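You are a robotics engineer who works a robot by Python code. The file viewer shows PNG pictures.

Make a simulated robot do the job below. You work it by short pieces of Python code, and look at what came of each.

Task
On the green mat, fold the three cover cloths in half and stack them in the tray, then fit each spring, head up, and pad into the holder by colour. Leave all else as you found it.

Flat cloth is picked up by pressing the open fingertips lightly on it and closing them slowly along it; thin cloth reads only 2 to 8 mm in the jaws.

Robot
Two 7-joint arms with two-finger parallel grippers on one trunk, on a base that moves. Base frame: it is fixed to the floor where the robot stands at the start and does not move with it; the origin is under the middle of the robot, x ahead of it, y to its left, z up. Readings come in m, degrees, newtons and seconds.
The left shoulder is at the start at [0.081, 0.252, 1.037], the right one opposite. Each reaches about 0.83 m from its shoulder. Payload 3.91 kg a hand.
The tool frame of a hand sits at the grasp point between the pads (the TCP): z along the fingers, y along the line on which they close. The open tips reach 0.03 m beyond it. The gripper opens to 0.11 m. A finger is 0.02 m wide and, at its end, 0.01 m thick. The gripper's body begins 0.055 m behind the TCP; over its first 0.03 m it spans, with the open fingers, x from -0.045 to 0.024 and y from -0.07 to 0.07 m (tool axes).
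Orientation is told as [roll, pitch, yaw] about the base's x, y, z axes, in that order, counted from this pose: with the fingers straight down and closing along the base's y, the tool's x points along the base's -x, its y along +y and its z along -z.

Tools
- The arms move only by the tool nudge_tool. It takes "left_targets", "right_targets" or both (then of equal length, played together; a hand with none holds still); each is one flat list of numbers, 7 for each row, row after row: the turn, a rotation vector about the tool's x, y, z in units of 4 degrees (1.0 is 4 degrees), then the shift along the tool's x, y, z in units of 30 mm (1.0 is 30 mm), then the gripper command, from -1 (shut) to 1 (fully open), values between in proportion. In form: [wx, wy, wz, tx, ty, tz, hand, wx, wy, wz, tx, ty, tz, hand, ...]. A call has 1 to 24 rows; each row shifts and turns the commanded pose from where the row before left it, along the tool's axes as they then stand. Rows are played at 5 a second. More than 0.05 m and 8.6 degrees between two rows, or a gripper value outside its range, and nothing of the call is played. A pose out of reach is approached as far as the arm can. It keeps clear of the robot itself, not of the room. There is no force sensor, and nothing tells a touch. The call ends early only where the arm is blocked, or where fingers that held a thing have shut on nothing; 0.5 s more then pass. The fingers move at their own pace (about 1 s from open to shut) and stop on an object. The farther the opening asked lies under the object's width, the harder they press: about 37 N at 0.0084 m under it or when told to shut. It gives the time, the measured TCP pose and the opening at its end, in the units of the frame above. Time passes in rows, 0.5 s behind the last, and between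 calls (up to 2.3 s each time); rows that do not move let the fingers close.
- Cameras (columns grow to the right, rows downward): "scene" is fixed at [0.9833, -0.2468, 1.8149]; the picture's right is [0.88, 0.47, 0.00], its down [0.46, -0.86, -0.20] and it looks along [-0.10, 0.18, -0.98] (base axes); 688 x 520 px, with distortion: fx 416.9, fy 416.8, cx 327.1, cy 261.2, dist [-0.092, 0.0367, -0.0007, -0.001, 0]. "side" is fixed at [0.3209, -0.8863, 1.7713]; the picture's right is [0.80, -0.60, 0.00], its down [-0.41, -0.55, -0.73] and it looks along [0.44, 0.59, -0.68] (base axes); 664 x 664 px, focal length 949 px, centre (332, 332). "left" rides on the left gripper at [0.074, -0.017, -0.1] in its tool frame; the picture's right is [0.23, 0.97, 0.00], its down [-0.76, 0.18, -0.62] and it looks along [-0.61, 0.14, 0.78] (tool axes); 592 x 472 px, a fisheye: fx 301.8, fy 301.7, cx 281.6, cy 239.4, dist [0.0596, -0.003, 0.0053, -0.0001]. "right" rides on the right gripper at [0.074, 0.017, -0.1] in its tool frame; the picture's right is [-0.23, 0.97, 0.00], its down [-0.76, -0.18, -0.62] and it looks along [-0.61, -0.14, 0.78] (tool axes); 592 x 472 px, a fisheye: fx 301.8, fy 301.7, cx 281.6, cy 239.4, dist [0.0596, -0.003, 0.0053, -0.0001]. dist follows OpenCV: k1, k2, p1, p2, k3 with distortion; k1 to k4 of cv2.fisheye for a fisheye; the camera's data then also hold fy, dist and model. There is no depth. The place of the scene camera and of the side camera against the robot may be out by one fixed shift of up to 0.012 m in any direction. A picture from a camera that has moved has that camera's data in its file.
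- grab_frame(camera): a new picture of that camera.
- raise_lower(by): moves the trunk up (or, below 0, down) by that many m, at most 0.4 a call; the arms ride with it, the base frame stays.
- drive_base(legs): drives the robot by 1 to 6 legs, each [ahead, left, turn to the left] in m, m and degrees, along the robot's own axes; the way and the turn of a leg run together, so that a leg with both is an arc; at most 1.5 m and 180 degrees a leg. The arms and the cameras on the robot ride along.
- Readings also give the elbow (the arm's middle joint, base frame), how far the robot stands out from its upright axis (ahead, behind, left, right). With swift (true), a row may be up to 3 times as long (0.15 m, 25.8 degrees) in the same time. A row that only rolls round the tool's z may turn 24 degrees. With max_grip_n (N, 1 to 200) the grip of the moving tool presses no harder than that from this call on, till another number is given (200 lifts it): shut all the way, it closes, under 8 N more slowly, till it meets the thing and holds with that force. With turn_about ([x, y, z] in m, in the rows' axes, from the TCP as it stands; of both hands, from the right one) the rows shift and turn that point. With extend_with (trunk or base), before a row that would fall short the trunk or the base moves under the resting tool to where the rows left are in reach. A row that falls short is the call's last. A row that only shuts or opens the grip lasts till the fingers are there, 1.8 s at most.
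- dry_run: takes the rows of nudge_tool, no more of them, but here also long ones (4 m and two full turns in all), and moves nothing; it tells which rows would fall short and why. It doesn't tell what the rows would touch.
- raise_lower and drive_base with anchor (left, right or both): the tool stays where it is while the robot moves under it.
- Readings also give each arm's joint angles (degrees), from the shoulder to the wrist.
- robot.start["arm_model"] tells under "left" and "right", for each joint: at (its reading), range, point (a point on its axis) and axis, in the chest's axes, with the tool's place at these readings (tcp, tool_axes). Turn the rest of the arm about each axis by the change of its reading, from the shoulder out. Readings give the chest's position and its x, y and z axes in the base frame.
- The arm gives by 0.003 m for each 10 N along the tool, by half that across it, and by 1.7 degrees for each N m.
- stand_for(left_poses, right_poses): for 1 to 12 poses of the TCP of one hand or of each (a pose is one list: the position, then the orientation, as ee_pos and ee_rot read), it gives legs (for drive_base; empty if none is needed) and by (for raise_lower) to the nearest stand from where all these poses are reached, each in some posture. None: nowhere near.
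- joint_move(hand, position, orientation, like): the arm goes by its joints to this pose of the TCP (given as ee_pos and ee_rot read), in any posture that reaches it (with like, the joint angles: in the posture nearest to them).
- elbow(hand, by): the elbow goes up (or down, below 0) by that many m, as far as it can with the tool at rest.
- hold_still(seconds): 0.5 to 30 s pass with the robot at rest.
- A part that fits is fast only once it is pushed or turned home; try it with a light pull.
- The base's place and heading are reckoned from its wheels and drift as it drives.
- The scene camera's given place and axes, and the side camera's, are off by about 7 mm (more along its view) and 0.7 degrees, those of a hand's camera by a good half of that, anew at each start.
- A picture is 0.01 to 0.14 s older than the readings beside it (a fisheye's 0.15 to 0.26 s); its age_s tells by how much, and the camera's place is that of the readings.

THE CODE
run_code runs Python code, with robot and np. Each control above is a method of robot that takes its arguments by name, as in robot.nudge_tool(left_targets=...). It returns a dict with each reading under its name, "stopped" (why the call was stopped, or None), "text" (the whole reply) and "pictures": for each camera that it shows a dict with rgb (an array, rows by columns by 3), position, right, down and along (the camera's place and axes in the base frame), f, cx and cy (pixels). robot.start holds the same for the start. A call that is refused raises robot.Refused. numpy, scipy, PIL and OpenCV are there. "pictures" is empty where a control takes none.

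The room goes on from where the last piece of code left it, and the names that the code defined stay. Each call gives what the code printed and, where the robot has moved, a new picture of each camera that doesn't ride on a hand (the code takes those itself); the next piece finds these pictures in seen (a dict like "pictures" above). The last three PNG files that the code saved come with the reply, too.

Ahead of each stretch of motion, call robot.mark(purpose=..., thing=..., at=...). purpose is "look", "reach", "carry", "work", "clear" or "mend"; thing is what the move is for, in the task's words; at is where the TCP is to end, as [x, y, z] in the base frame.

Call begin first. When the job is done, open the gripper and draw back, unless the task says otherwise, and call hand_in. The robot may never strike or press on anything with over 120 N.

Request:
begin()

```text
The code runs in /workdir/runs/start0.
time: 0.0
left_ee_pos: [0.4722, 0.2525, 1.0323]
left_ee_rot: [-0.1, -0.3, -0.3]
left_grip_width: 0.11
left_joint angles: [155.0, 50.4, -97.6, 106.4, -66.4, 100.0, -123.5]
left_elbow: [0.2839, 0.4891, 1.156]
right_ee_pos: [0.3969, -0.1618, 0.9965]
right_ee_rot: [0.0, 0.5, 0.1]
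right_grip_width: 0.11
right_joint angles: [146.2, 43.1, -86.9, 122.2, -65.6, 96.6, -99.1]
right_elbow: [0.3241, -0.4578, 1.1389]
trunk travel left (down, up): [-0.298, 0.216]
robot x, y, heading: [0.0004, -0.0006, -0.2]
stands out: [0.52, 0.32, 0.56, 0.52]
chest position: [0.0644, -0.0002, 1.0477]
chest axes: [[0.8318, 0.0, -0.5551], [0.0, 1.0, 0.0], [0.5551, 0.0, 0.8318]]
at 0 s; pictures: scene, side
```

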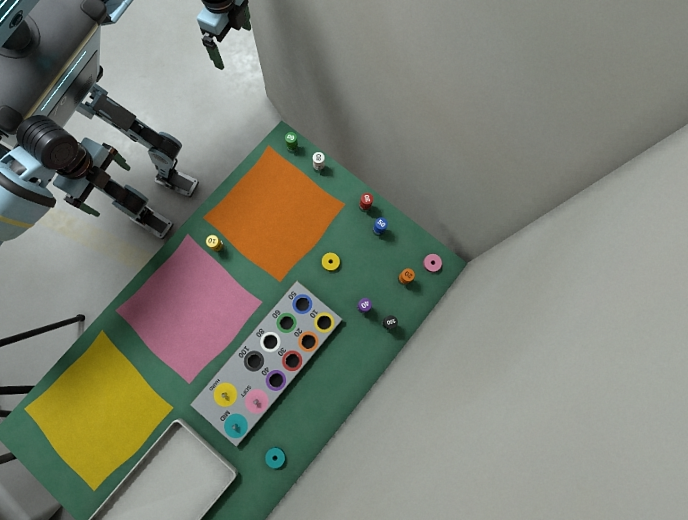

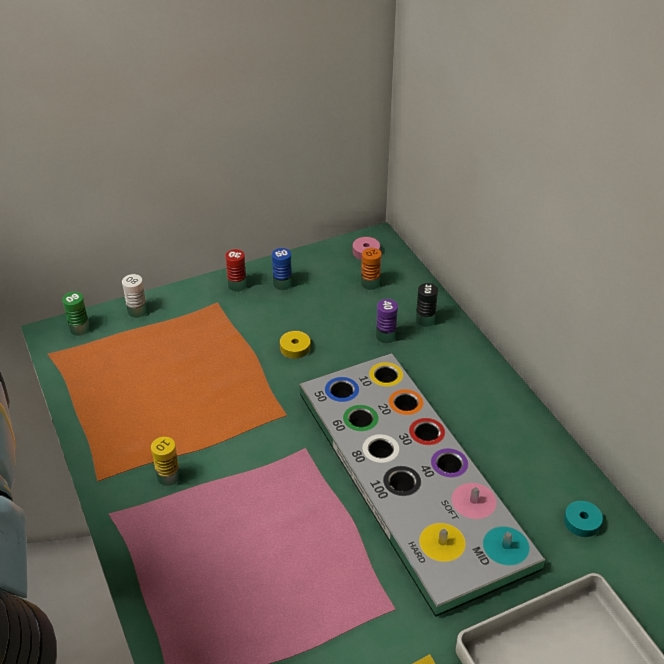

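```python
import json, cv2
from PIL import Image
s=robot.start
for k,v in s.items():
    if k not in('pictures',): print(k, ':', v)
for c,p in s['pictures'].items():
    print(c,{k:(v if k!='rgb' else v.shape) for k,v in p.items()})
def up(img,k,name):
    Image.fromarray(cv2.resize(img,None,fx=k,fy=k,interpolation=cv2.INTER_CUBIC)).save(name)
up(s['pictures']['scene']['rgb'],2,'scene.png')
up(s['pictures']['side']['rgb'],2,'side.png')
print([a for a in dir(robot) if not a.startswith('_')])
```

```text
stopped : None
text : time: 0.0
left_ee_pos: [0.4722, 0.2525, 1.0323]
left_ee_rot: [-0.1, -0.3, -0.3]
left_grip_width: 0.11
left_joint angles: [155.0, 50.4, -97.6, 106.4, -66.4, 100.0, -123.5]
left_elbow: [0.2839, 0.4891, 1.156]
right_ee_pos: [0.3969, -0.1618, 0.9965]
right_ee_rot: [0.0, 0.5, 0.1]
right_grip_width: 0.11
right_joint angles: [146.2, 43.1, -86.9, 122.2, -65.6, 96.6, -99.1]
right_elbow: [0.3241, -0.4578, 1.1389]
trunk travel left (down, up): [-0.298, 0.216]
robot x, y, heading: [0.0004, -0.0006, -0.2]
stands out: [0.52, 0.32, 0.56, 0.52]
chest position: [0.0644, -0.0002, 1.0477]
chest axes: [[0.8318, 0.0, -0.5551], [0.0, 1.0, 0.0], [0.5551, 0.0, 0.8318]]
time : 0.0
left_ee_pos : [0.4722, 0.2525, 1.0323]
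left_ee_rot : [-0.1, -0.3, -0.3]
left_grip_width : 0.11
left_joint angles : [155.0, 50.4, -97.6, 106.4, -66.4, 100.0, -123.5]
left_elbow : [0.2839, 0.4891, 1.156]
right_ee_pos : [0.3969, -0.1618, 0.9965]
right_ee_rot : [0.0, 0.5, 0.1]
right_grip_width : 0.11
right_joint angles : [146.2, 43.1, -86.9, 122.2, -65.6, 96.6, -99.1]
right_elbow : [0.3241, -0.4578, 1.1389]
trunk travel left (down, up) : [-0.298, 0.216]
robot x, y, heading : [0.0004, -0.0006, -0.2]
stands out : [0.52, 0.32, 0.56, 0.52]
chest position : [0.0644, -0.0002, 1.0477]
chest axes : [[0.8318, 0.0, -0.5551], [0.0, 1.0, 0.0], [0.5551, 0.0, 0.8318]]
arm_model : {'left': {'at': [155.02, 50.37, -97.6, 106.39, -66.35, 100.03, -123.5], 'range': [[-66.0, 170.0], [-23.0, 147.0], [-147.0, 147.0], [2.0, 144.0], [-164.0, 164.0], [-115.0, 115.0], [-172.0, 172.0]], 'point': [[0.02, 0.182, 0.0], [0.02, 0.252, 0.0], [0.0469, 0.3289, 0.0577], [0.1229, 0.4893, 0.2115], [0.1686, 0.4252, 0.2775], [0.2414, 0.2531, 0.3709], [0.2722, 0.253, 0.3253]], 'axis': [[0.0, -1.0, 0.0], [-0.9065, 0.0, 0.4222], [-0.2693, -0.7702, -0.5782], [0.8555, 0.0844, -0.5109], [-0.3483, 0.8239, -0.4471], [0.6941, 0.5472, 0.4677], [-0.5597, 0.0018, 0.8287]], 'slides': [False, False, False, False, False, False, False], 'tcp': [0.3477, 0.2527, 0.2134], 'tool_axes': [[-0.8287, 0.0057, -0.5597], [0.0057, 1.0, 0.0017], [0.5597, -0.0018, -0.8287]]}, 'right': {'at': [146.25, 43.15, -86.88, 122.25, -65.6, 96.64, -99.09], 'range': [[-66.0, 170.0], [-23.0, 147.0], [-147.0, 147.0], [2.0, 144.0], [-164.0, 164.0], [-115.0, 115.0], [-172.0, 172.0]], 'point': [[0.02, -0.182, 0.0], [0.02, -0.252, 0.0], [0.0605, -0.3203, 0.0606], [0.1649, -0.4577, 0.2198], [0.1871, -0.367, 0.2627], [0.201, -0.162, 0.3007], [0.2311, -0.162, 0.2547]], 'axis': [[0.0, -1.0, 0.0], [0.8314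, 0.0, -0.5556], [0.4054, -0.6839, 0.6066], [-0.8509, -0.0397, 0.5239], [0.0663, 0.981, 0.1821], [-0.8262, 0.1563, -0.5413], [0.5481, 0.0003, -0.8364]], 'slides': [False, False, False, False, False, False, False], 'tcp': [0.3051, -0.162, 0.1418], 'tool_axes': [[-0.8364, -0.0017, -0.5481], [-0.0016, 1.0, -0.0007], [0.5481, 0.0003, -0.8364]]}}
scene {'position': array([ 0.9833, -0.2468,  1.8149]), 'right': array([0.8802, 0.4746, 0.    ]), 'down': array([ 0.4645, -0.8615, -0.205 ]), 'along': array([-0.0973,  0.1804, -0.9788]), 'f': 416.9, 'cx': 327.1, 'cy': 261.2, 'fy': 416.8, 'dist': array([-0.092 ,  0.0367, -0.0007, -0.001 ,  0.    ]), 'model': 'radial', 'age_s': 0.084, 'rgb': (520, 688, 3)}
right {'position': array([ 0.3232, -0.1448,  1.0973]), 'right': array([ 0.225 ,  0.9743, -0.0021]), 'down': array([ 0.7671, -0.1759,  0.617 ]), 'along': array([ 0.6008, -0.1404, -0.7869]), 'f': 301.8, 'cx': 281.6, 'cy': 239.4, 'fy': 301.7, 'dist': array([ 0.0596, -0.003 ,  0.0053, -0.0001]), 'model': 'fisheye', 'age_s': 0.18, 'rgb': (472, 592, 3)}
left {'position': array([0.3967, 0.2363, 1.1321]), 'right': array([-0.2222,  0.975 , -0.0032]), 'down': array([0.759 , 0.1751, 0.6272]), 'along': array([ 0.6121,  0.1369, -0.7788]), 'f': 301.8, 'cx': 281.6, 'cy': 239.4, 'fy': 301.7, 'dist': array([ 0.0596, -0.003 ,  0.0053, -0.0001]), 'model': 'fisheye', 'age_s': 0.19, 'rgb': (472, 592, 3)}
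side {'position': array([ 0.3209, -0.8863,  1.7713]), 'right': array([ 0.8015, -0.5979,  0.    ]), 'down': array([-0.4078, -0.5467, -0.7313]), 'along': array([ 0.4373,  0.5862, -0.6821]), 'f': 949.0, 'cx': 332.0, 'cy': 332.0, 'age_s': 0.074, 'rgb': (664, 664, 3)}
['Refused', 'start']
at 0 s; pictures: scene.png, side.png
```

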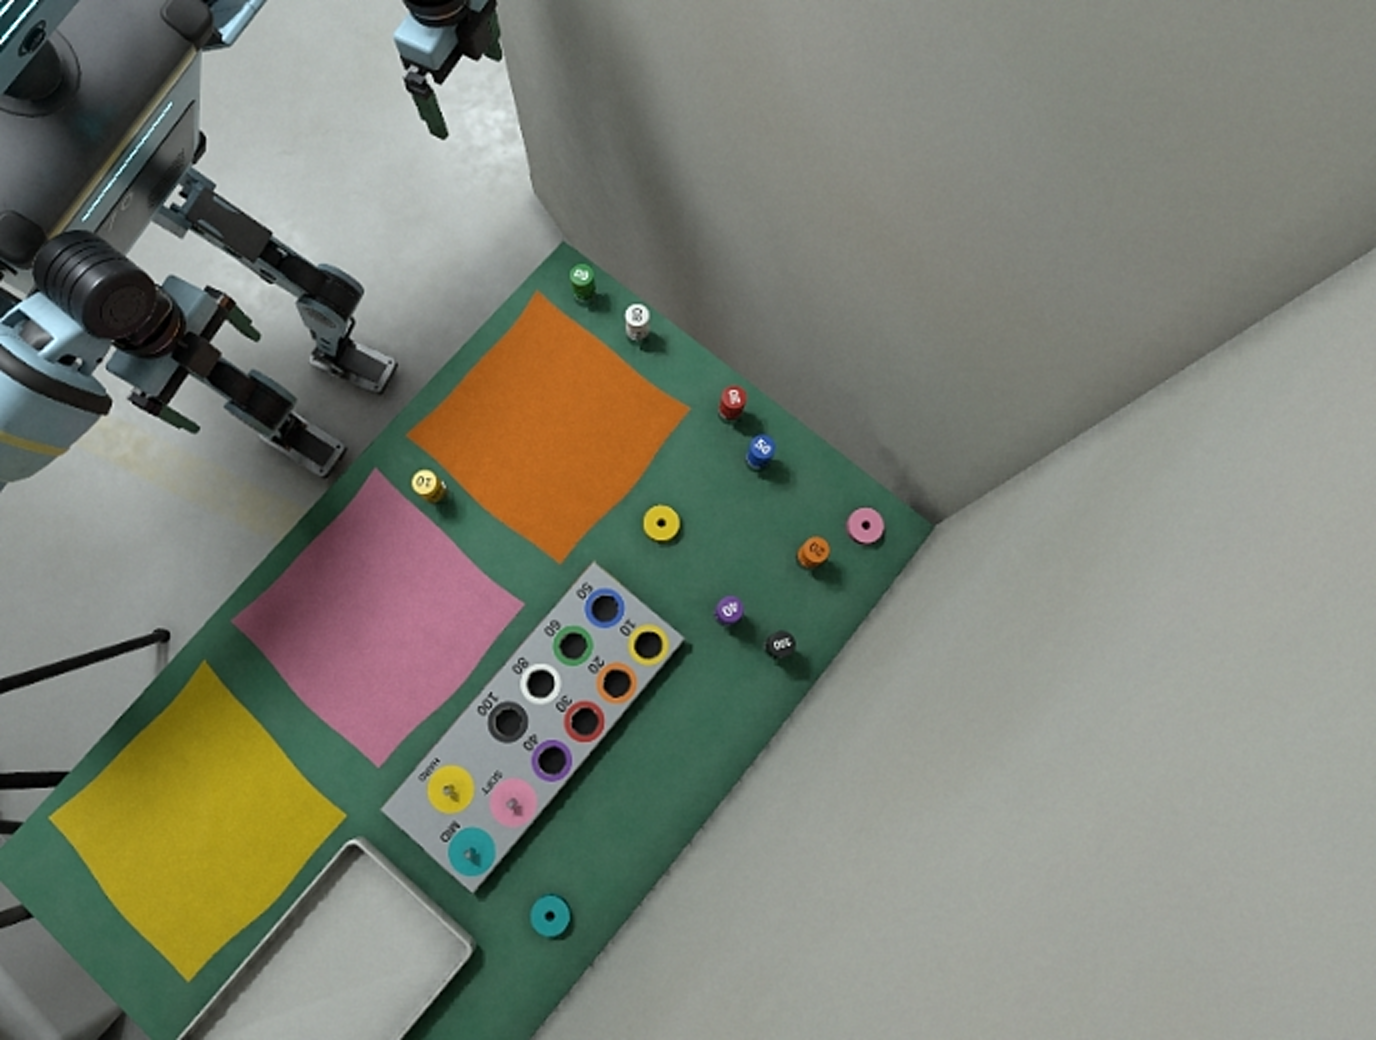

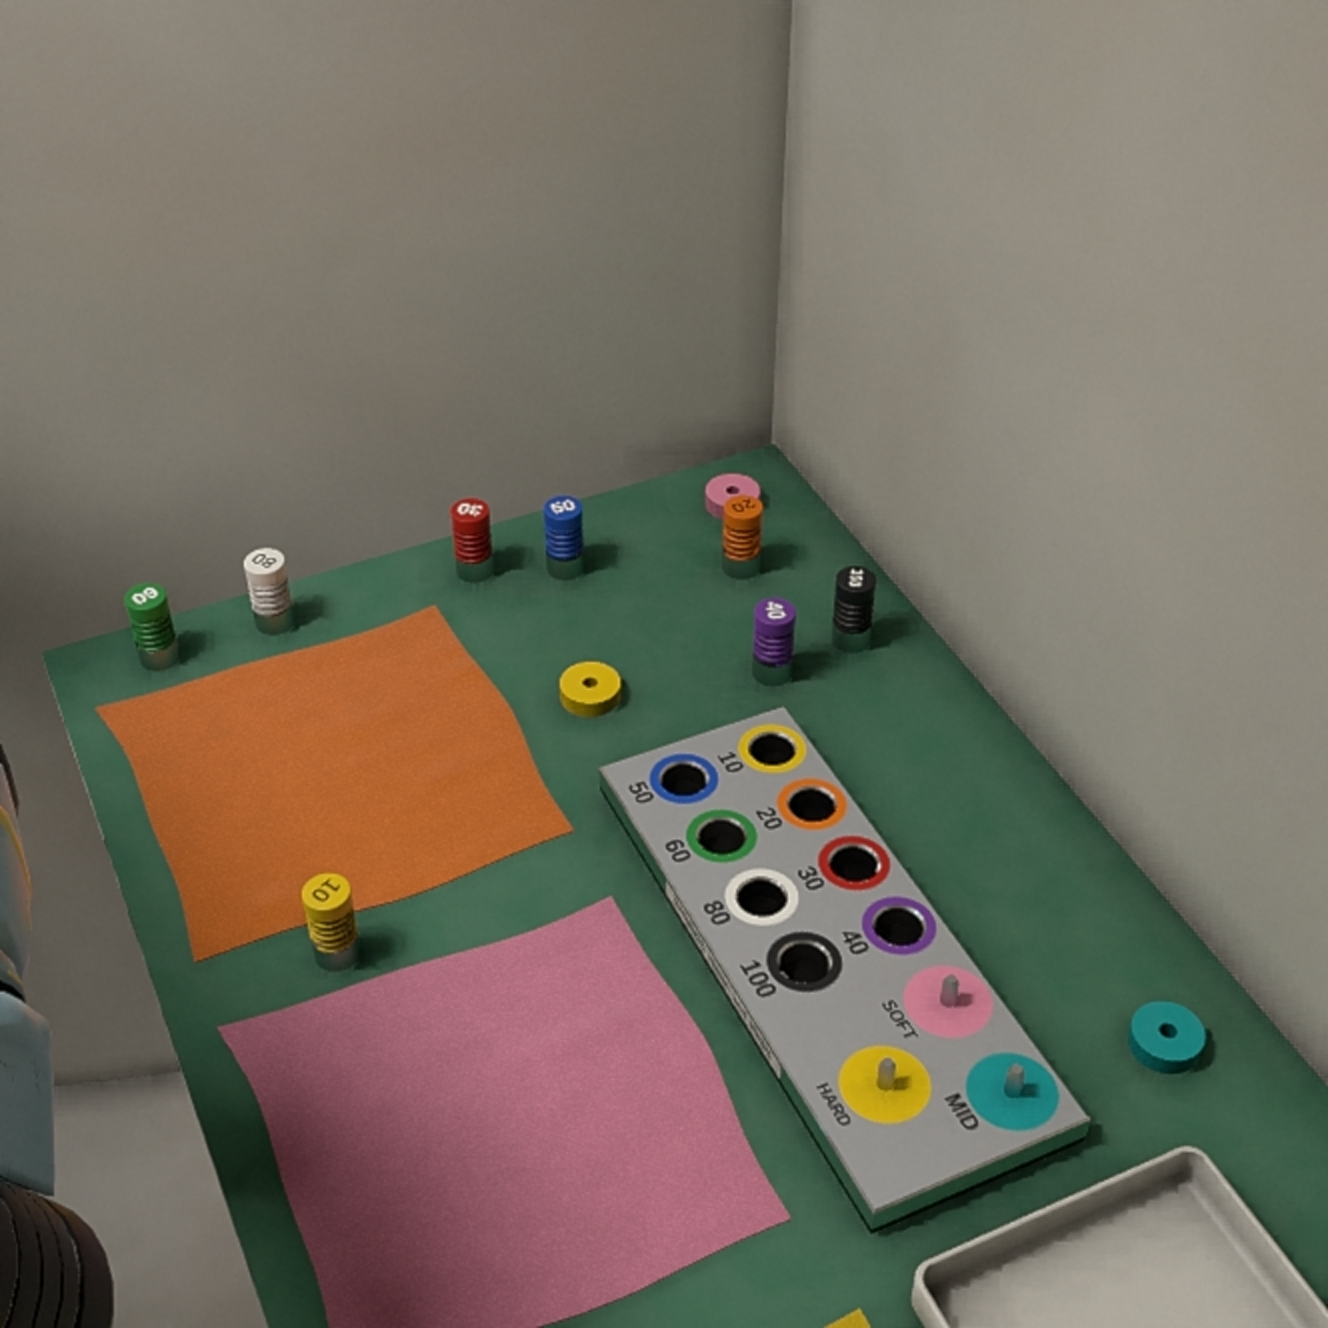

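```python
P0=s['pictures']
up(P0['left']['rgb'],2,'left.png'); up(P0['right']['rgb'],2,'right.png')
from scipy.spatial.transform import Rotation as Rot
def Kof(p): return np.array([[p['f'],0,p['cx']],[0,p.get('fy',p['f']),p['cy']],[0,0,1.]])
def Rof(p): return np.stack([p['right'],p['down'],p['along']],1)
def rays(p,uv):
    uv=np.asarray(uv,float).reshape(-1,1,2); K=Kof(p); m=p.get('model')
    if m=='fisheye': n=cv2.fisheye.undistortPoints(uv,K,np.asarray(p['dist'],float))
    elif m=='radial': n=cv2.undistortPointsIter(uv,K,np.asarray(p['dist'],float),None,None,(3,50,1e-9))
    else: n=cv2.undistortPoints(uv,K,None)
    n=n.reshape(-1,2); d=np.c_[n,np.ones(len(n))]@Rof(p).T
    return d/np.linalg.norm(d,axis=1,keepdims=True)
def proj(p,X):
    X=np.asarray(X,float).reshape(-1,3); c=(X-p['position'])@Rof(p); K=Kof(p); m=p.get('model')
    if m=='fisheye':
        r=np.hypot(c[:,0],c[:,1]); th=np.arctan2(r,c[:,2]); k=p['dist']
        td=th*(1+k[0]*th**2+k[1]*th**4+k[2]*th**6+k[3]*th**8); sc=td/np.maximum(r,1e-12)
        return np.c_[K[0,0]*c[:,0]*sc+K[0,2],K[1,1]*c[:,1]*sc+K[1,2]]
    return cv2.projectPoints(c.reshape(-1,1,3),np.zeros(3),np.zeros(3),K,np.asarray(p['dist'],float) if m=='radial' else None)[0].reshape(-1,2)
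def onz(p,uv,z):
    d=rays(p,uv); t=(z-p['position'][2])/d[:,2]; return p['position']+d*t[:,None]
def tri(obs):
    A=np.zeros((3,3));b=np.zeros(3);L=[]
    for p,uv in obs:
        d=rays(p,uv)[0];M=np.eye(3)-np.outer(d,d);A+=M;b+=M@p['position'];L.append((M,p['position']))
    X=np.linalg.solve(A,b); return X,[round(float(np.linalg.norm(M@(X-o)))*1000,1) for M,o in L]
h=lambda u,v:((u-.5)/2,(v-.5)/2)
pts={'matNL':((563,241),(44,653)),'matFL':((936,524),(773,444)),
'or_NL':((538,291),(96,708)),'or_FL':((690,408),(435,605)),'or_FR':((559,564),(573,830)),'or_NR':((407,436),(195,961)),
'pk_NL':((375,468),(219,1027)),'pk_FL':((524,604),(612,896)),'pk_FR':((379,767),(790,1218)),
'ye_FL':((347,816),(862,1309)),
'h_blue':((604,608),(684,778)),'h_green':((573,645),(721,836)),'h_white':((540,683),(762,897)),'h_black':((507,722),(804,962)),
'h_yel':((648,645),(772,748)),'h_or':((616,683),(812,804)),'h_red':((584,721),(854,863)),'h_pur':((552,760),(899,926)),
'p_soft':((513,803),(948,1001)),'p_hard':((450,790),(884,1084)),'p_mid':((471,851),(1012,1091)),
's_green':((581,275),(145,596)),'s_white':((637,316),(264,560)),'s_red':((734,397),(470,510)),'s_blue':((762,447),(563,506)),'s_or':((817,549),(743,505)),'s_pur':((730,609),(775,610)),'s_black':((782,644),(856,577)),'s_yel':((425,482),(326,889)),
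'd_yel':((661,523),(590,682)),'d_pink':((866,525),(732,490)),'d_teal':((550,916),(1168,1030)),
'trayNL':((355,840),(918,1270)),'trayFL':((474,945),(1193,1149))}
for k,(a,b) in pts.items():
    X,e=tri([(P0['scene'],h(*a)),(P0['side'],h(*b))]); print(k,X.round(4),e)
```

```text
matNL [0.5804 0.2326 0.797 ] [8.1, 8.1]
matFL [1.1905 0.1127 0.797 ] [6.6, 6.6]
or_NL [0.5874 0.1525 0.7974] [9.2, 9.2]
or_FL [0.845  0.1003 0.8009] [8.2, 8.2]
or_FR [ 0.7976 -0.1558  0.8021] [8.1, 8.1]
or_NR [ 0.5406 -0.1035  0.7991] [9.6, 9.6]
pk_NL [ 0.5284 -0.16    0.8013] [8.8, 8.8]
pk_FL [ 0.7847 -0.2193  0.8027] [7.8, 7.8]
pk_FR [ 0.7292 -0.4716  0.7998] [7.7, 7.7]
ye_FL [ 0.7253 -0.5386  0.8004] [7.7, 7.7]
h_blue [ 0.8753 -0.1784  0.8245] [7.8, 7.8]
h_green [ 0.8641 -0.2342  0.8226] [7.8, 7.8]
h_white [ 0.8522 -0.2918  0.8235] [7.4, 7.4]
h_black [ 0.8404 -0.349   0.8239] [7.8, 7.8]
h_yel [ 0.9422 -0.192   0.8246] [7.9, 7.9]
h_or [ 0.9305 -0.249   0.8244] [7.6, 7.6]
h_red [ 0.919  -0.3053  0.8238] [7.4, 7.4]
h_pur [ 0.9081 -0.3618  0.8227] [7.4, 7.4]
p_soft [ 0.8923 -0.4249  0.8242] [7.8, 7.8]
p_hard [ 0.8208 -0.4473  0.8241] [8.4, 8.4]
p_mid [ 0.8773 -0.495   0.8242] [7.1, 7.1]
s_green [0.6484 0.173  0.86  ] [8.9, 8.9]
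s_white [0.7376 0.1569 0.8605] [9.3, 9.3]
s_red [0.8933 0.1183 0.8601] [8.1, 8.1]
s_blue [0.9517 0.0768 0.8632] [8.1, 8.1]
s_or [ 1.0643 -0.0035  0.8629] [7.7, 7.7]
s_pur [ 1.0067 -0.1135  0.8634] [7.9, 7.9]
s_black [ 1.0773 -0.1212  0.8645] [7.8, 7.8]
s_yel [ 0.6175 -0.1507  0.8612] [9.0, 9.0]
d_yel [ 0.8847 -0.0528  0.8136] [8.2, 8.2]
d_pink [1.1091 0.0648 0.8143] [7.9, 7.9]
d_teal [ 0.9913 -0.5158  0.8142] [7.1, 7.1]
trayNL [ 0.754  -0.549   0.8266] [7.7, 7.7]
trayFL [ 0.9328 -0.5838  0.8226] [5.3, 5.3]
at 0 s; pictures: left.png, right.png
```

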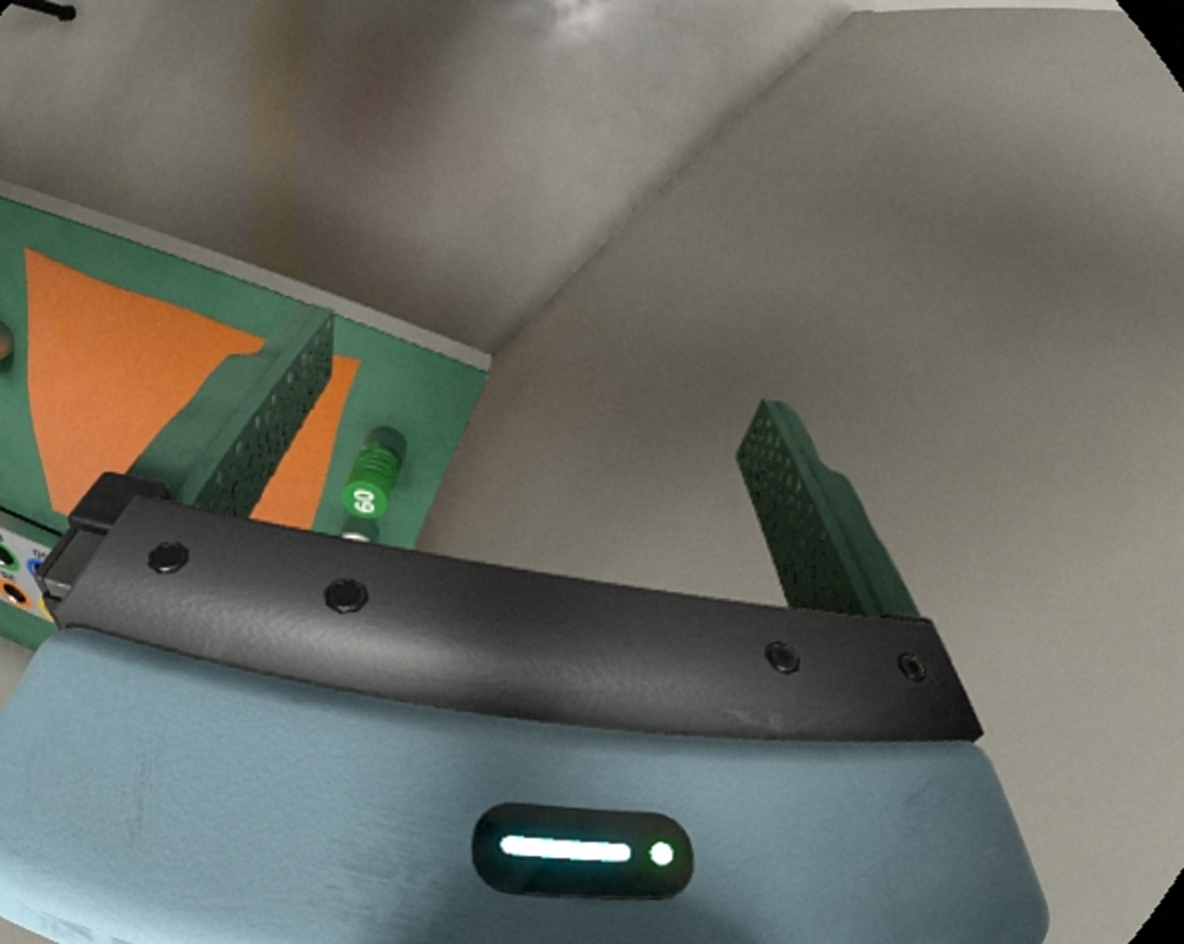

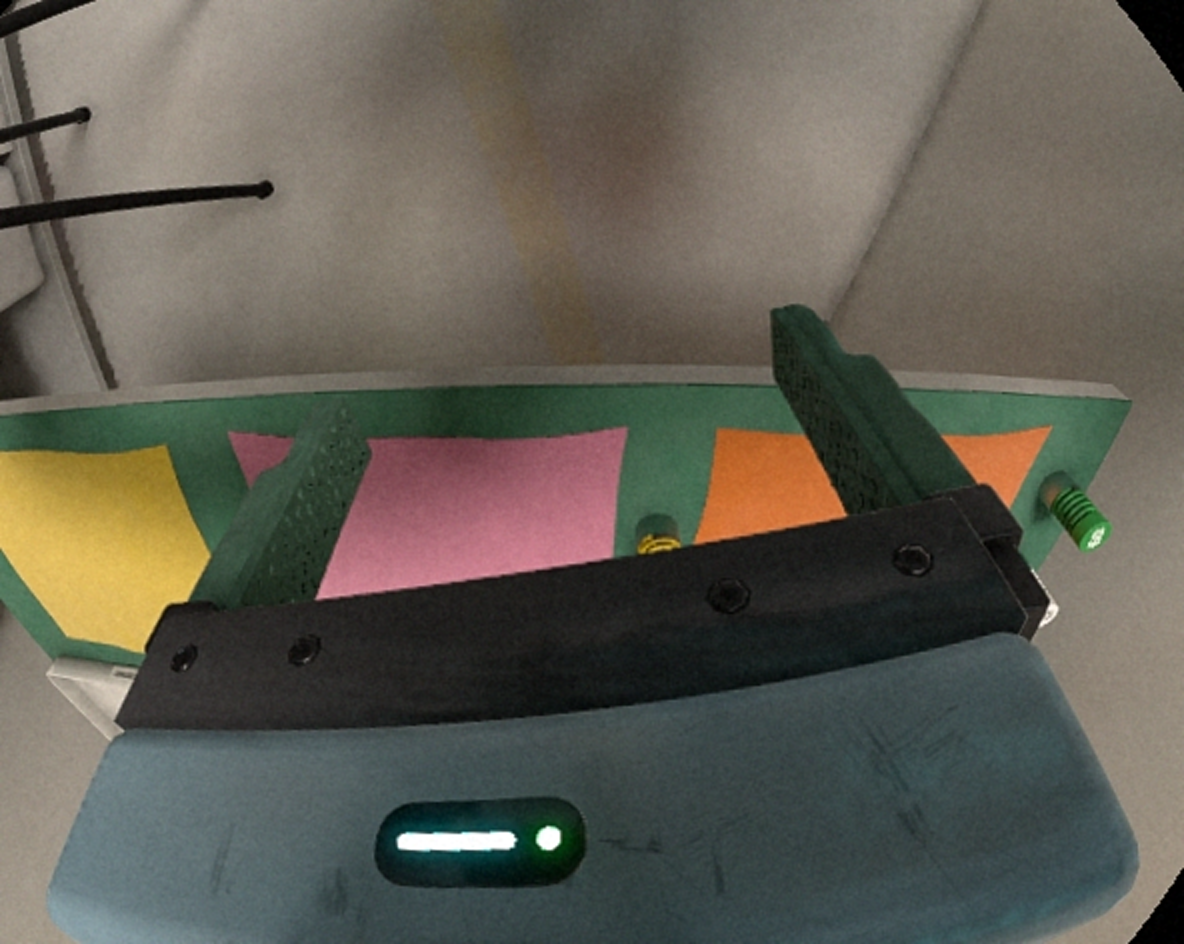

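```python
from scipy.optimize import least_squares
def crop(img,x0,y0,x1,y1,k,name=None):
    c=cv2.resize(img[y0:y1,x0:x1],None,fx=k,fy=k,interpolation=cv2.INTER_CUBIC)
    if name: Image.fromarray(c).save(name)
    return c
def adj(p,d):
    q=dict(p); R=Rot.from_rotvec(d[3:6]).as_matrix()
    q['position']=p['position']+d[:3]
    for k in('right','down','along'): q[k]=R@p[k]
    return q
obs=[]
for k,(a,b) in pts.items():
    if k.startswith('tray') or k in('matFL',): continue
    obs+= [('scene',k,h(*a)),('side',k,h(*b))]
extra={'scene':{'pk_NR':(231,622),'ye_NL':(206,660),'ye_NR':(48,818),'ye_FR':(189,981)},
'right':{'matNL':(1131,400),'or_NL':(1053,427),'or_NR':(717,429),'pk_NL':(628,428),'pk_NR':(229,432),'ye_NL':(166,446),'ye_FR':(68,637),'s_green':(1095,537)},
'left':{'matNL':(489,372),'or_NL':(361,360),'or_NR':(25,247),'s_green':(365,501),'h_or':(15,594)}}
for c,dd in extra.items():
    for k,uv in dd.items(): obs.append((c,k,h(*uv)))
names=sorted({o[1] for o in obs}); cams=['scene','side','left','right']
X0=[]
for n in names:
    oo=[(P0[c],uv) for c,k,uv in obs if k==n]
    X0.append(tri(oo)[0] if len(oo)>1 else onz(oo[0][0],oo[0][1],0.8)[0])
X0=np.array(X0)
def res(v):
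    D=v[:24].reshape(4,6); zt=v[24]; sh=v[25:28]; X=v[28:].reshape(-1,3); C={c:adj(P0[c],D[i]) for i,c in enumerate(cams)}
    r=[]
    for c,k,uv in obs: r+=list((proj(C[c],X[names.index(k)])[0]-uv)/0.5)
    for i,c in enumerate(cams):
        if i<2: r+=list((D[i,:3]-sh)/0.005)+list(D[i,3:]/np.radians(.45))
        else: r+=list(D[i,:3]/0.0035)+list(D[i,3:]/np.radians(.35))
    r+=list(sh/0.005)
    for i,n in enumerate(names):
        if n[:3] in('or_','pk_','ye_'): r.append((X[i,2]-zt-0.001)/0.001)
        if n[:3]=='mat': r.append((X[i,2]-zt)/0.001)
    return np.array(r)
sol=least_squares(res,np.r_[np.zeros(24),0.8,0,0,0,X0.ravel()])
D=sol.x[:24].reshape(4,6); print('zt',sol.x[24],'cost',sol.cost,'sh',sol.x[25:28]); print(np.c_[D[:,:3]*1000,np.degrees(D[:,3:])].round(2))
C0={c:adj(P0[c],D[i]) for i,c in enumerate(cams)}; W0=dict(zip(names,sol.x[28:].reshape(-1,3)))
for n in names: print(n,W0[n].round(4))
zt0=sol.x[24]
def topview(p,z,x0,x1,y0,y1,res=0.001,img=None):
    xs=np.arange(x1,x0,-res); ys=np.arange(y1,y0,-res)
    YY,XX=np.meshgrid(ys,xs); G=np.c_[XX.ravel(),YY.ravel(),np.full(XX.size,z)]
    c=(G-p['position'])@Rof(p)
    if p.get('model')=='fisheye': uv=proj(p,G)
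    else:
        x=c[:,0]/c[:,2];y=c[:,1]/c[:,2]
        if p.get('model')=='radial':
            k1,k2,p1,p2,k3=p['dist'];r2=x*x+y*y;f=1+k1*r2+k2*r2**2+k3*r2**3
            x,y=x*f+2*p1*x*y+p2*(r2+2*x*x),y*f+p1*(r2+2*y*y)+2*p2*x*y
        uv=np.c_[x*p['f']+p['cx'],y*p.get('fy',p['f'])+p['cy']]
    uv=uv.reshape(XX.shape+(2,)).astype(np.float32)
    return cv2.remap(p['rgb'] if img is None else img,uv[...,0],uv[...,1],cv2.INTER_CUBIC)
Image.fromarray(topview(C0['scene'],zt0,0.2,1.3,-1.1,0.4)).save('top.png')
crop(P0['side']['rgb'],200,200,460,400,5,'c1.png');crop(P0['side']['rgb'],340,420,640,664,5,'c2.png');
```

```text
zt 0.795520518128138 cost 16.713094205442086 sh [ 0.00103979 -0.00014786 -0.00343242]
[[-0.64  1.61 -1.95  0.14  0.32 -0.45]
 [ 3.76 -2.06 -8.34  0.07  0.12 -0.38]
 [-1.03  2.88 -2.45  0.14  0.22  0.23]
 [ 0.52 -2.81  4.14 -0.13 -0.28 -0.09]]
d_pink [1.1114 0.0639 0.8066]
d_teal [ 0.9876 -0.518   0.8079]
d_yel [ 0.8854 -0.0529  0.8081]
h_black [ 0.8383 -0.3498  0.8186]
h_blue [ 0.8749 -0.179   0.8188]
h_green [ 0.8632 -0.2348  0.817 ]
h_or [ 0.9293 -0.2504  0.8186]
h_pur [ 0.906  -0.3632  0.8167]
h_red [ 0.9176 -0.3065  0.8176]
h_white [ 0.8509 -0.2926  0.8181]
h_yel [ 0.9417 -0.1929  0.8182]
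matNL [0.5834 0.2344 0.7944]
or_FL [0.8469 0.1003 0.7965]
or_FR [ 0.7976 -0.1555  0.7967]
or_NL [0.5899 0.1529 0.797 ]
or_NR [ 0.541  -0.1019  0.7969]
p_hard [ 0.8175 -0.4479  0.8193]
p_mid [ 0.8739 -0.4964  0.8189]
p_soft [ 0.8894 -0.4261  0.8186]
pk_FL [ 0.7843 -0.219   0.7969]
pk_FR [ 0.7261 -0.4719  0.7964]
pk_NL [ 0.5287 -0.1567  0.7967]
pk_NR [ 0.4703 -0.4112  0.7962]
s_black [ 1.0781 -0.1225  0.8565]
s_blue [0.9538 0.0765 0.8573]
s_green [0.6514 0.1736 0.8576]
s_or [ 1.0662 -0.0044  0.8554]
s_pur [ 1.0073 -0.1145  0.8563]
s_red [0.8956 0.1182 0.8551]
s_white [0.7401 0.1579 0.8572]
s_yel [ 0.6176 -0.1493  0.8577]
ye_FL [ 0.7216 -0.5387  0.7967]
ye_FR [ 0.6535 -0.7901  0.7963]
ye_NL [ 0.4673 -0.4677  0.7966]
ye_NR [ 0.3983 -0.7223  0.7965]
at 0 s; pictures: top.png, c1.png, c2.png
```

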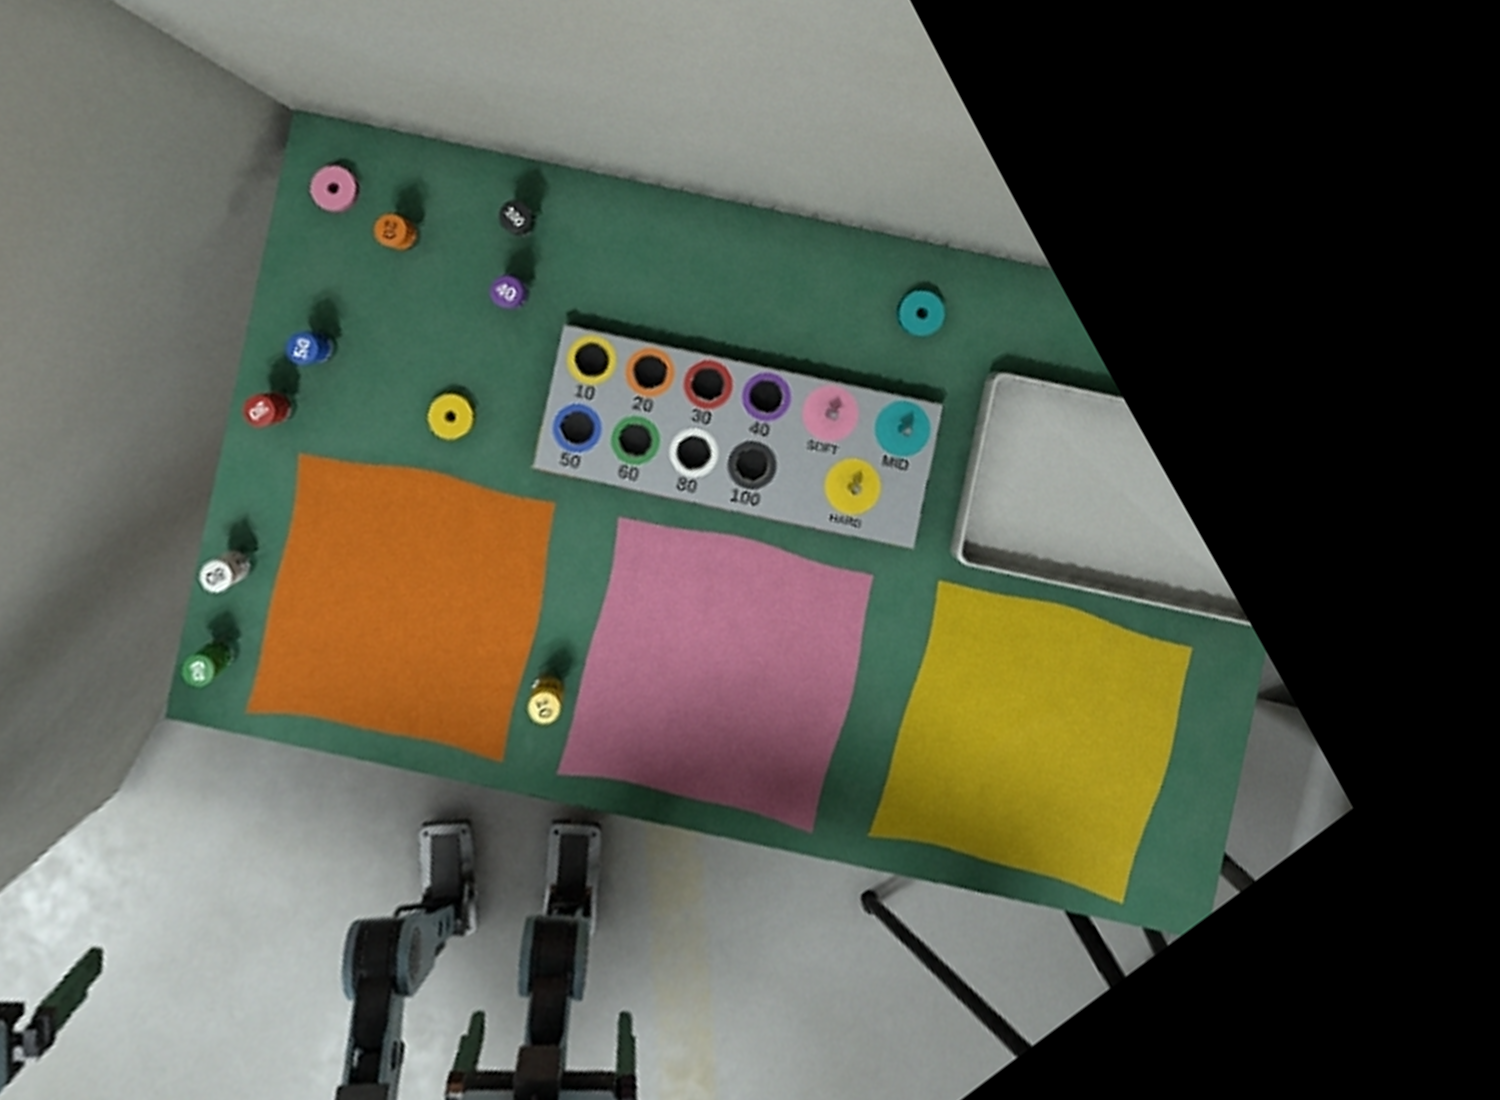

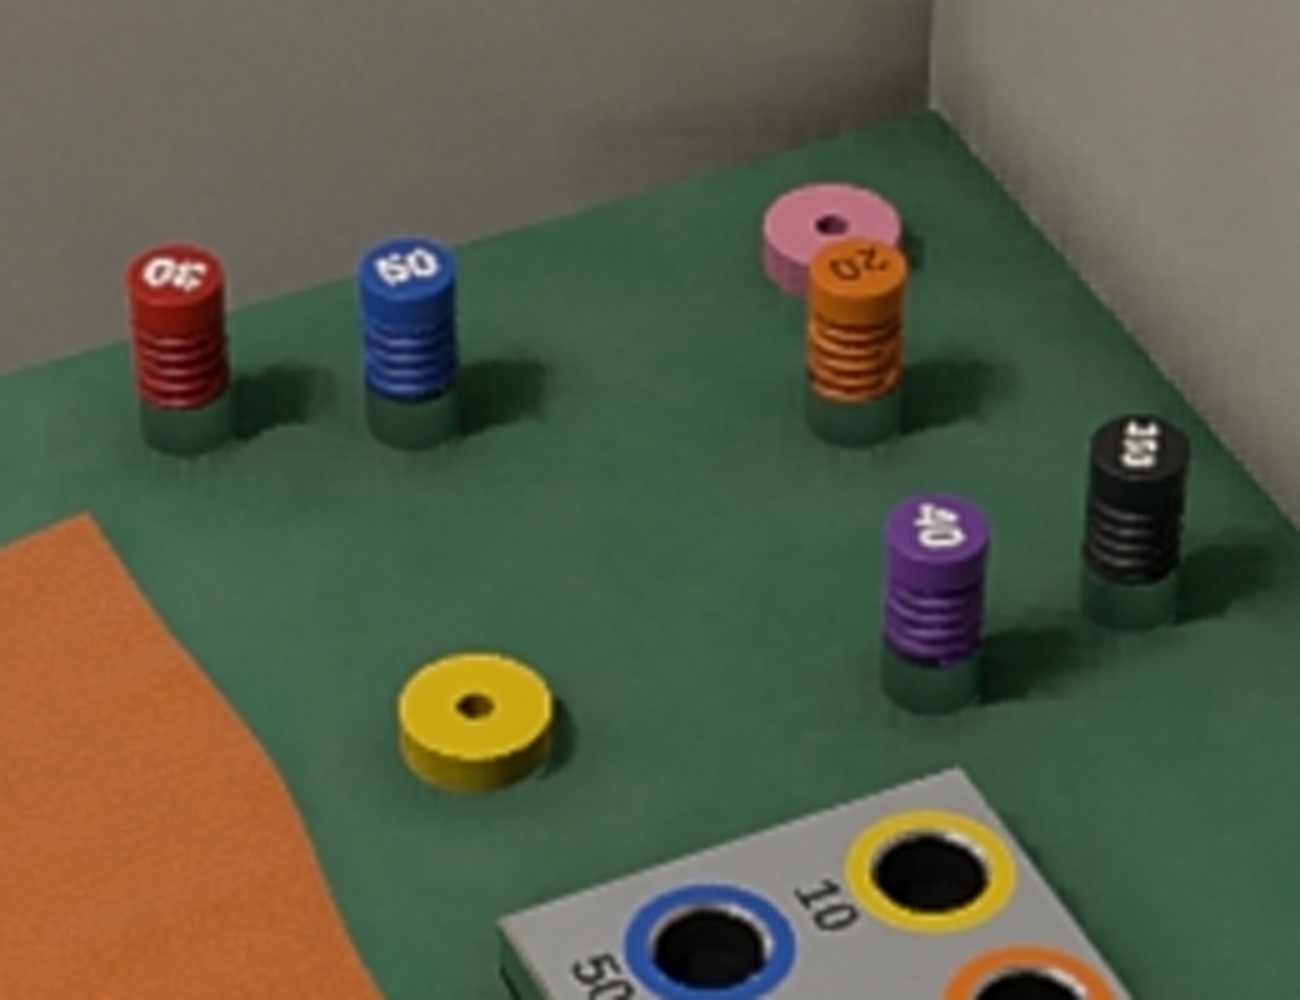

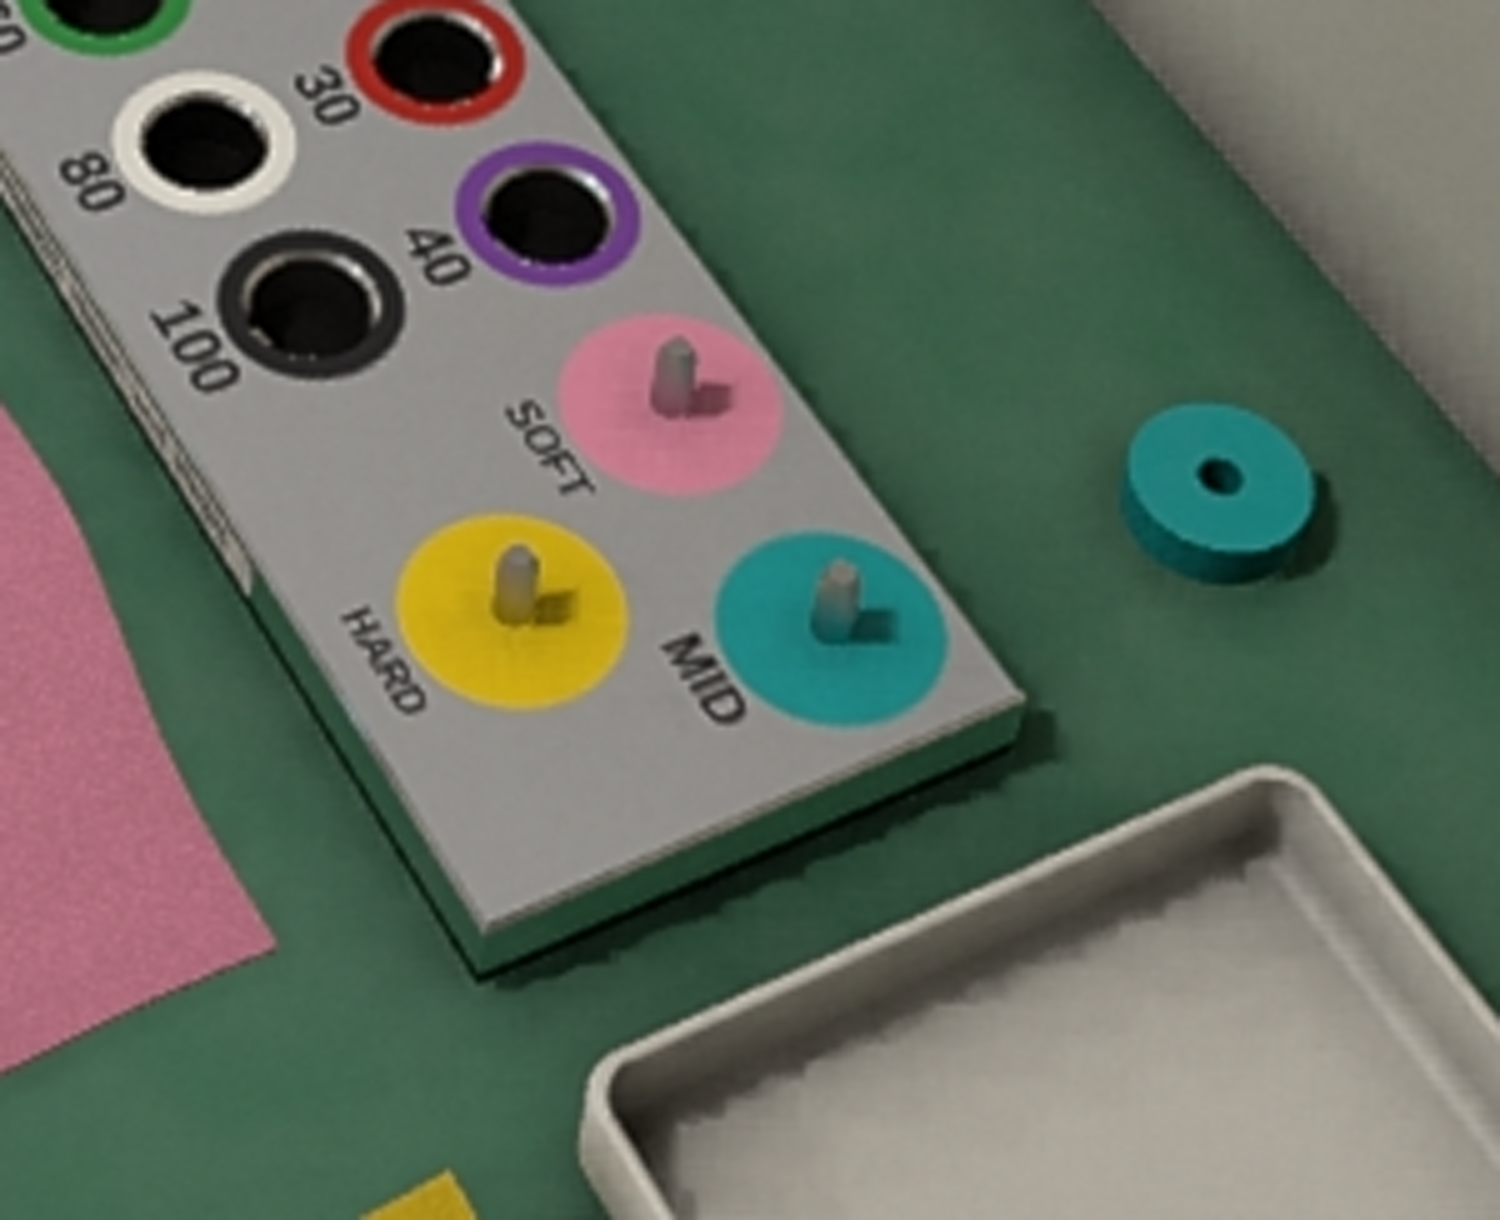

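```python
tv=lambda px,py:np.array([1.3-py*0.001,0.4-px*0.001])
NL=tv(167,717);FL=tv(294,110);NRr=tv(1185,935);FRr=tv(1047,268)
print(NL,FL,np.degrees(np.arctan2(*(FL-NL)[::-1])),np.degrees(np.arctan2(*(NL-NRr)[::-1]))-90,np.degrees(np.arctan2(*(FL-FRr)[::-1]))-90)
TH=np.radians(-11.95); U=np.array([np.cos(TH),np.sin(TH),0]); V=np.array([-np.sin(TH),np.cos(TH),0]); Z=np.array([0,0,1.])
def toT(X):
    X=np.asarray(X,float); 
    if X.shape[-1]==2: X=np.concatenate([X,np.zeros(X.shape[:-1]+(1,))],-1)
    return np.stack([X@U,X@V,X[...,2]],-1)
def frT(t): t=np.asarray(t,float); return t[...,0:1]*U+t[...,1:2]*V+t[...,2:3]*Z
print('mat',toT(NL),toT(FL),toT(NRr),toT(FRr),toT(tv(1268,645)),toT(tv(1213,905)))
print('left wall floor (left cam)',toT(onz(C0['left'],[h(500,349),h(600,262),h(700,158),h(800,55),h(850,14),h(1000,9),h(1110,9)],0)).round(3))
print('left wall floor (right cam)',toT(onz(C0['right'],[h(835,315),h(900,175),h(985,5)],0)).round(3))
print('left wall floor (scene)',toT(onz(C0['scene'],[h(533,190),h(515,100),h(500,20)],0)).round(3))
print('left wall floor (side)',toT(onz(C0['side'],[h(60,1085),h(175,1072)],0)).round(3))
for a,b in [((936,524),(773,440)),]:
    print('corner',toT(tri([(C0['scene'],h(*a)),(C0['side'],h(*b))])[0]))
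# corner line: intersect the two planes
def plane(p,a,b):
    d=rays(p,[a,b]); n=np.cross(d[0],d[1]); n/=np.linalg.norm(n); return n,n@p['position']
n1,d1=plane(C0['scene'],h(940,521),h(1370,251)); n2,d2=plane(C0['side'],h(773,430),h(792,10))
for z in (0.8,1.0,1.2,1.4):
    xy=np.linalg.solve(np.array([n1[:2],n2[:2]]),np.array([d1-n1[2]*z,d2-n2[2]*z])); print('corner',z,toT(xy))
print('tripod feet right cam',toT(onz(C0['right'],[h(266,188),h(83,115)],0)).round(3),'scene',toT(onz(C0['scene'],[h(163,636)],0)).round(3),'left',toT(onz(C0['left'],[h(68,12)],0)).round(3))
print('side cam',toT(P0['side']['position']),'scene cam',toT(P0['scene']['position']))
print('feet',toT(onz(C0['scene'],[h(395,365),h(382,390),h(343,450),h(325,475),h(315,352),h(265,435)],0.01)).round(3))
print('rail',toT(onz(C0['right'],[h(112,385),h(60,230),h(20,60)],0)).round(3))
print('tray',toT(onz(C0['scene'],[h(355,840),h(474,945),h(182,1036),h(405,1036)],zt0+0.028)).round(3), toT(onz(C0['right'],[h(50,668),h(115,735)],zt0+0.028)).round(3))
for n in names: print(n,toT(W0[n]).round(4))
crop(P0['right']['rgb'],0,0,200,400,3,'c1.png');crop(P0['scene']['rgb'],0,280,260,520,5,'c2.png');crop(P0['scene']['rgb'],0,0,280,260,5,'c3.png');
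```

```text
[0.583 0.233] [1.19  0.106] -11.817282219669789 -12.087069464081836 -11.850304889513922
mat [0.52212109 0.3486654  0.        ] [1.14226296 0.35010188 0.        ] [ 0.51963051 -0.69241183  0.        ] [ 1.14360172 -0.41929477  0.        ] [ 0.82053163 -0.71356628  0.        ] [ 0.55477799 -0.71359329  0.        ]
left wall floor (left cam) [[ 0.899  0.432  0.   ]
 [ 0.644  0.536  0.   ]
 [ 0.382  0.607  0.   ]
 [ 0.128  0.671  0.   ]
 [ 0.014  0.711  0.   ]
 [-0.186  0.956  0.   ]
 [-0.37   1.17   0.   ]]
left wall floor (right cam) [[0.802 0.464 0.   ]
 [0.504 0.546 0.   ]
 [0.16  0.67  0.   ]]
left wall floor (scene) [[-0.013  0.712  0.   ]
 [-0.227  0.88  -0.   ]
 [-0.43   1.043 -0.   ]]
left wall floor (side) [[0.41  0.58  0.   ]
 [0.529 0.543 0.   ]]
corner [1.14352561 0.35422467 0.79452395]
corner 0.8 [1.13893235 0.34508609 0.        ]
corner 1.0 [1.142909   0.35213928 0.        ]
corner 1.2 [1.14688565 0.35919247 0.        ]
corner 1.4 [1.15086231 0.36624566 0.        ]
tripod feet right cam [[ 0.517 -0.64   0.   ]
 [ 0.297 -1.017  0.   ]] scene [[ 0.082 -0.642 -0.   ]] left [[ 0.523 -0.638  0.   ]]
side cam [ 0.49746119 -0.80064778  1.7713    ] scene cam [ 1.0130925  -0.03785137  1.8149    ]
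feet [[ 0.052  0.158  0.01 ]
 [ 0.072  0.094  0.01 ]
 [ 0.103 -0.069  0.01 ]
 [ 0.112 -0.138  0.01 ]
 [-0.12   0.06   0.01 ]
 [-0.065 -0.161  0.01 ]]
rail [[ 0.908 -1.191  0.   ]
 [ 0.515 -1.17   0.   ]
 [ 0.146 -1.149  0.   ]]
tray [[ 0.848 -0.382  0.824]
 [ 1.028 -0.378  0.824]
 [ 0.844 -0.668  0.824]
 [ 1.034 -0.501  0.824]] [[ 0.83  -0.671  0.824]
 [ 0.978 -0.669  0.824]]
d_pink [1.074  0.2926 0.8066]
d_teal [ 1.0735 -0.3023  0.8079]
d_yel [0.8772 0.1315 0.8081]
h_black [ 0.8926 -0.1686  0.8186]
h_blue [0.893  0.0061 0.8188]
h_green [ 0.8931 -0.051   0.817 ]
h_or [ 0.961  -0.0525  0.8186]
h_pur [ 0.9616 -0.1677  0.8167]
h_red [ 0.9612 -0.1099  0.8176]
h_white [ 0.8931 -0.1101  0.8181]
h_yel [0.9613 0.0063 0.8182]
matNL [0.5222 0.3501 0.7944]
or_FL [0.8078 0.2735 0.7965]
or_FR [0.8125 0.013  0.7967]
or_NL [0.5454 0.2718 0.797 ]
or_NR [0.5504 0.0123 0.7969]
p_hard [ 0.8925 -0.2689  0.8193]
p_mid [ 0.9578 -0.3047  0.8189]
p_soft [ 0.9583 -0.2327  0.8186]
pk_FL [ 0.8126 -0.0519  0.7969]
pk_FR [ 0.8081 -0.3113  0.7964]
pk_NL [ 0.5497 -0.0438  0.7967]
pk_NR [ 0.5453 -0.3049  0.7962]
s_black [1.0801 0.1034 0.8565]
s_blue [0.9173 0.2723 0.8573]
s_green [0.6013 0.3048 0.8576]
s_or [1.044  0.2164 0.8554]
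s_pur [1.0092 0.0966 0.8563]
s_red [0.8518 0.3011 0.8551]
s_white [0.6914 0.3077 0.8572]
s_yel [ 0.6351 -0.0182  0.8577]
ye_FL [ 0.8175 -0.3776  0.7967]
ye_FR [ 0.8029 -0.6376  0.7963]
ye_NL [ 0.5541 -0.3608  0.7966]
ye_NR [ 0.5392 -0.6242  0.7965]
at 0 s; pictures: c1.png, c2.png, c3.png
```

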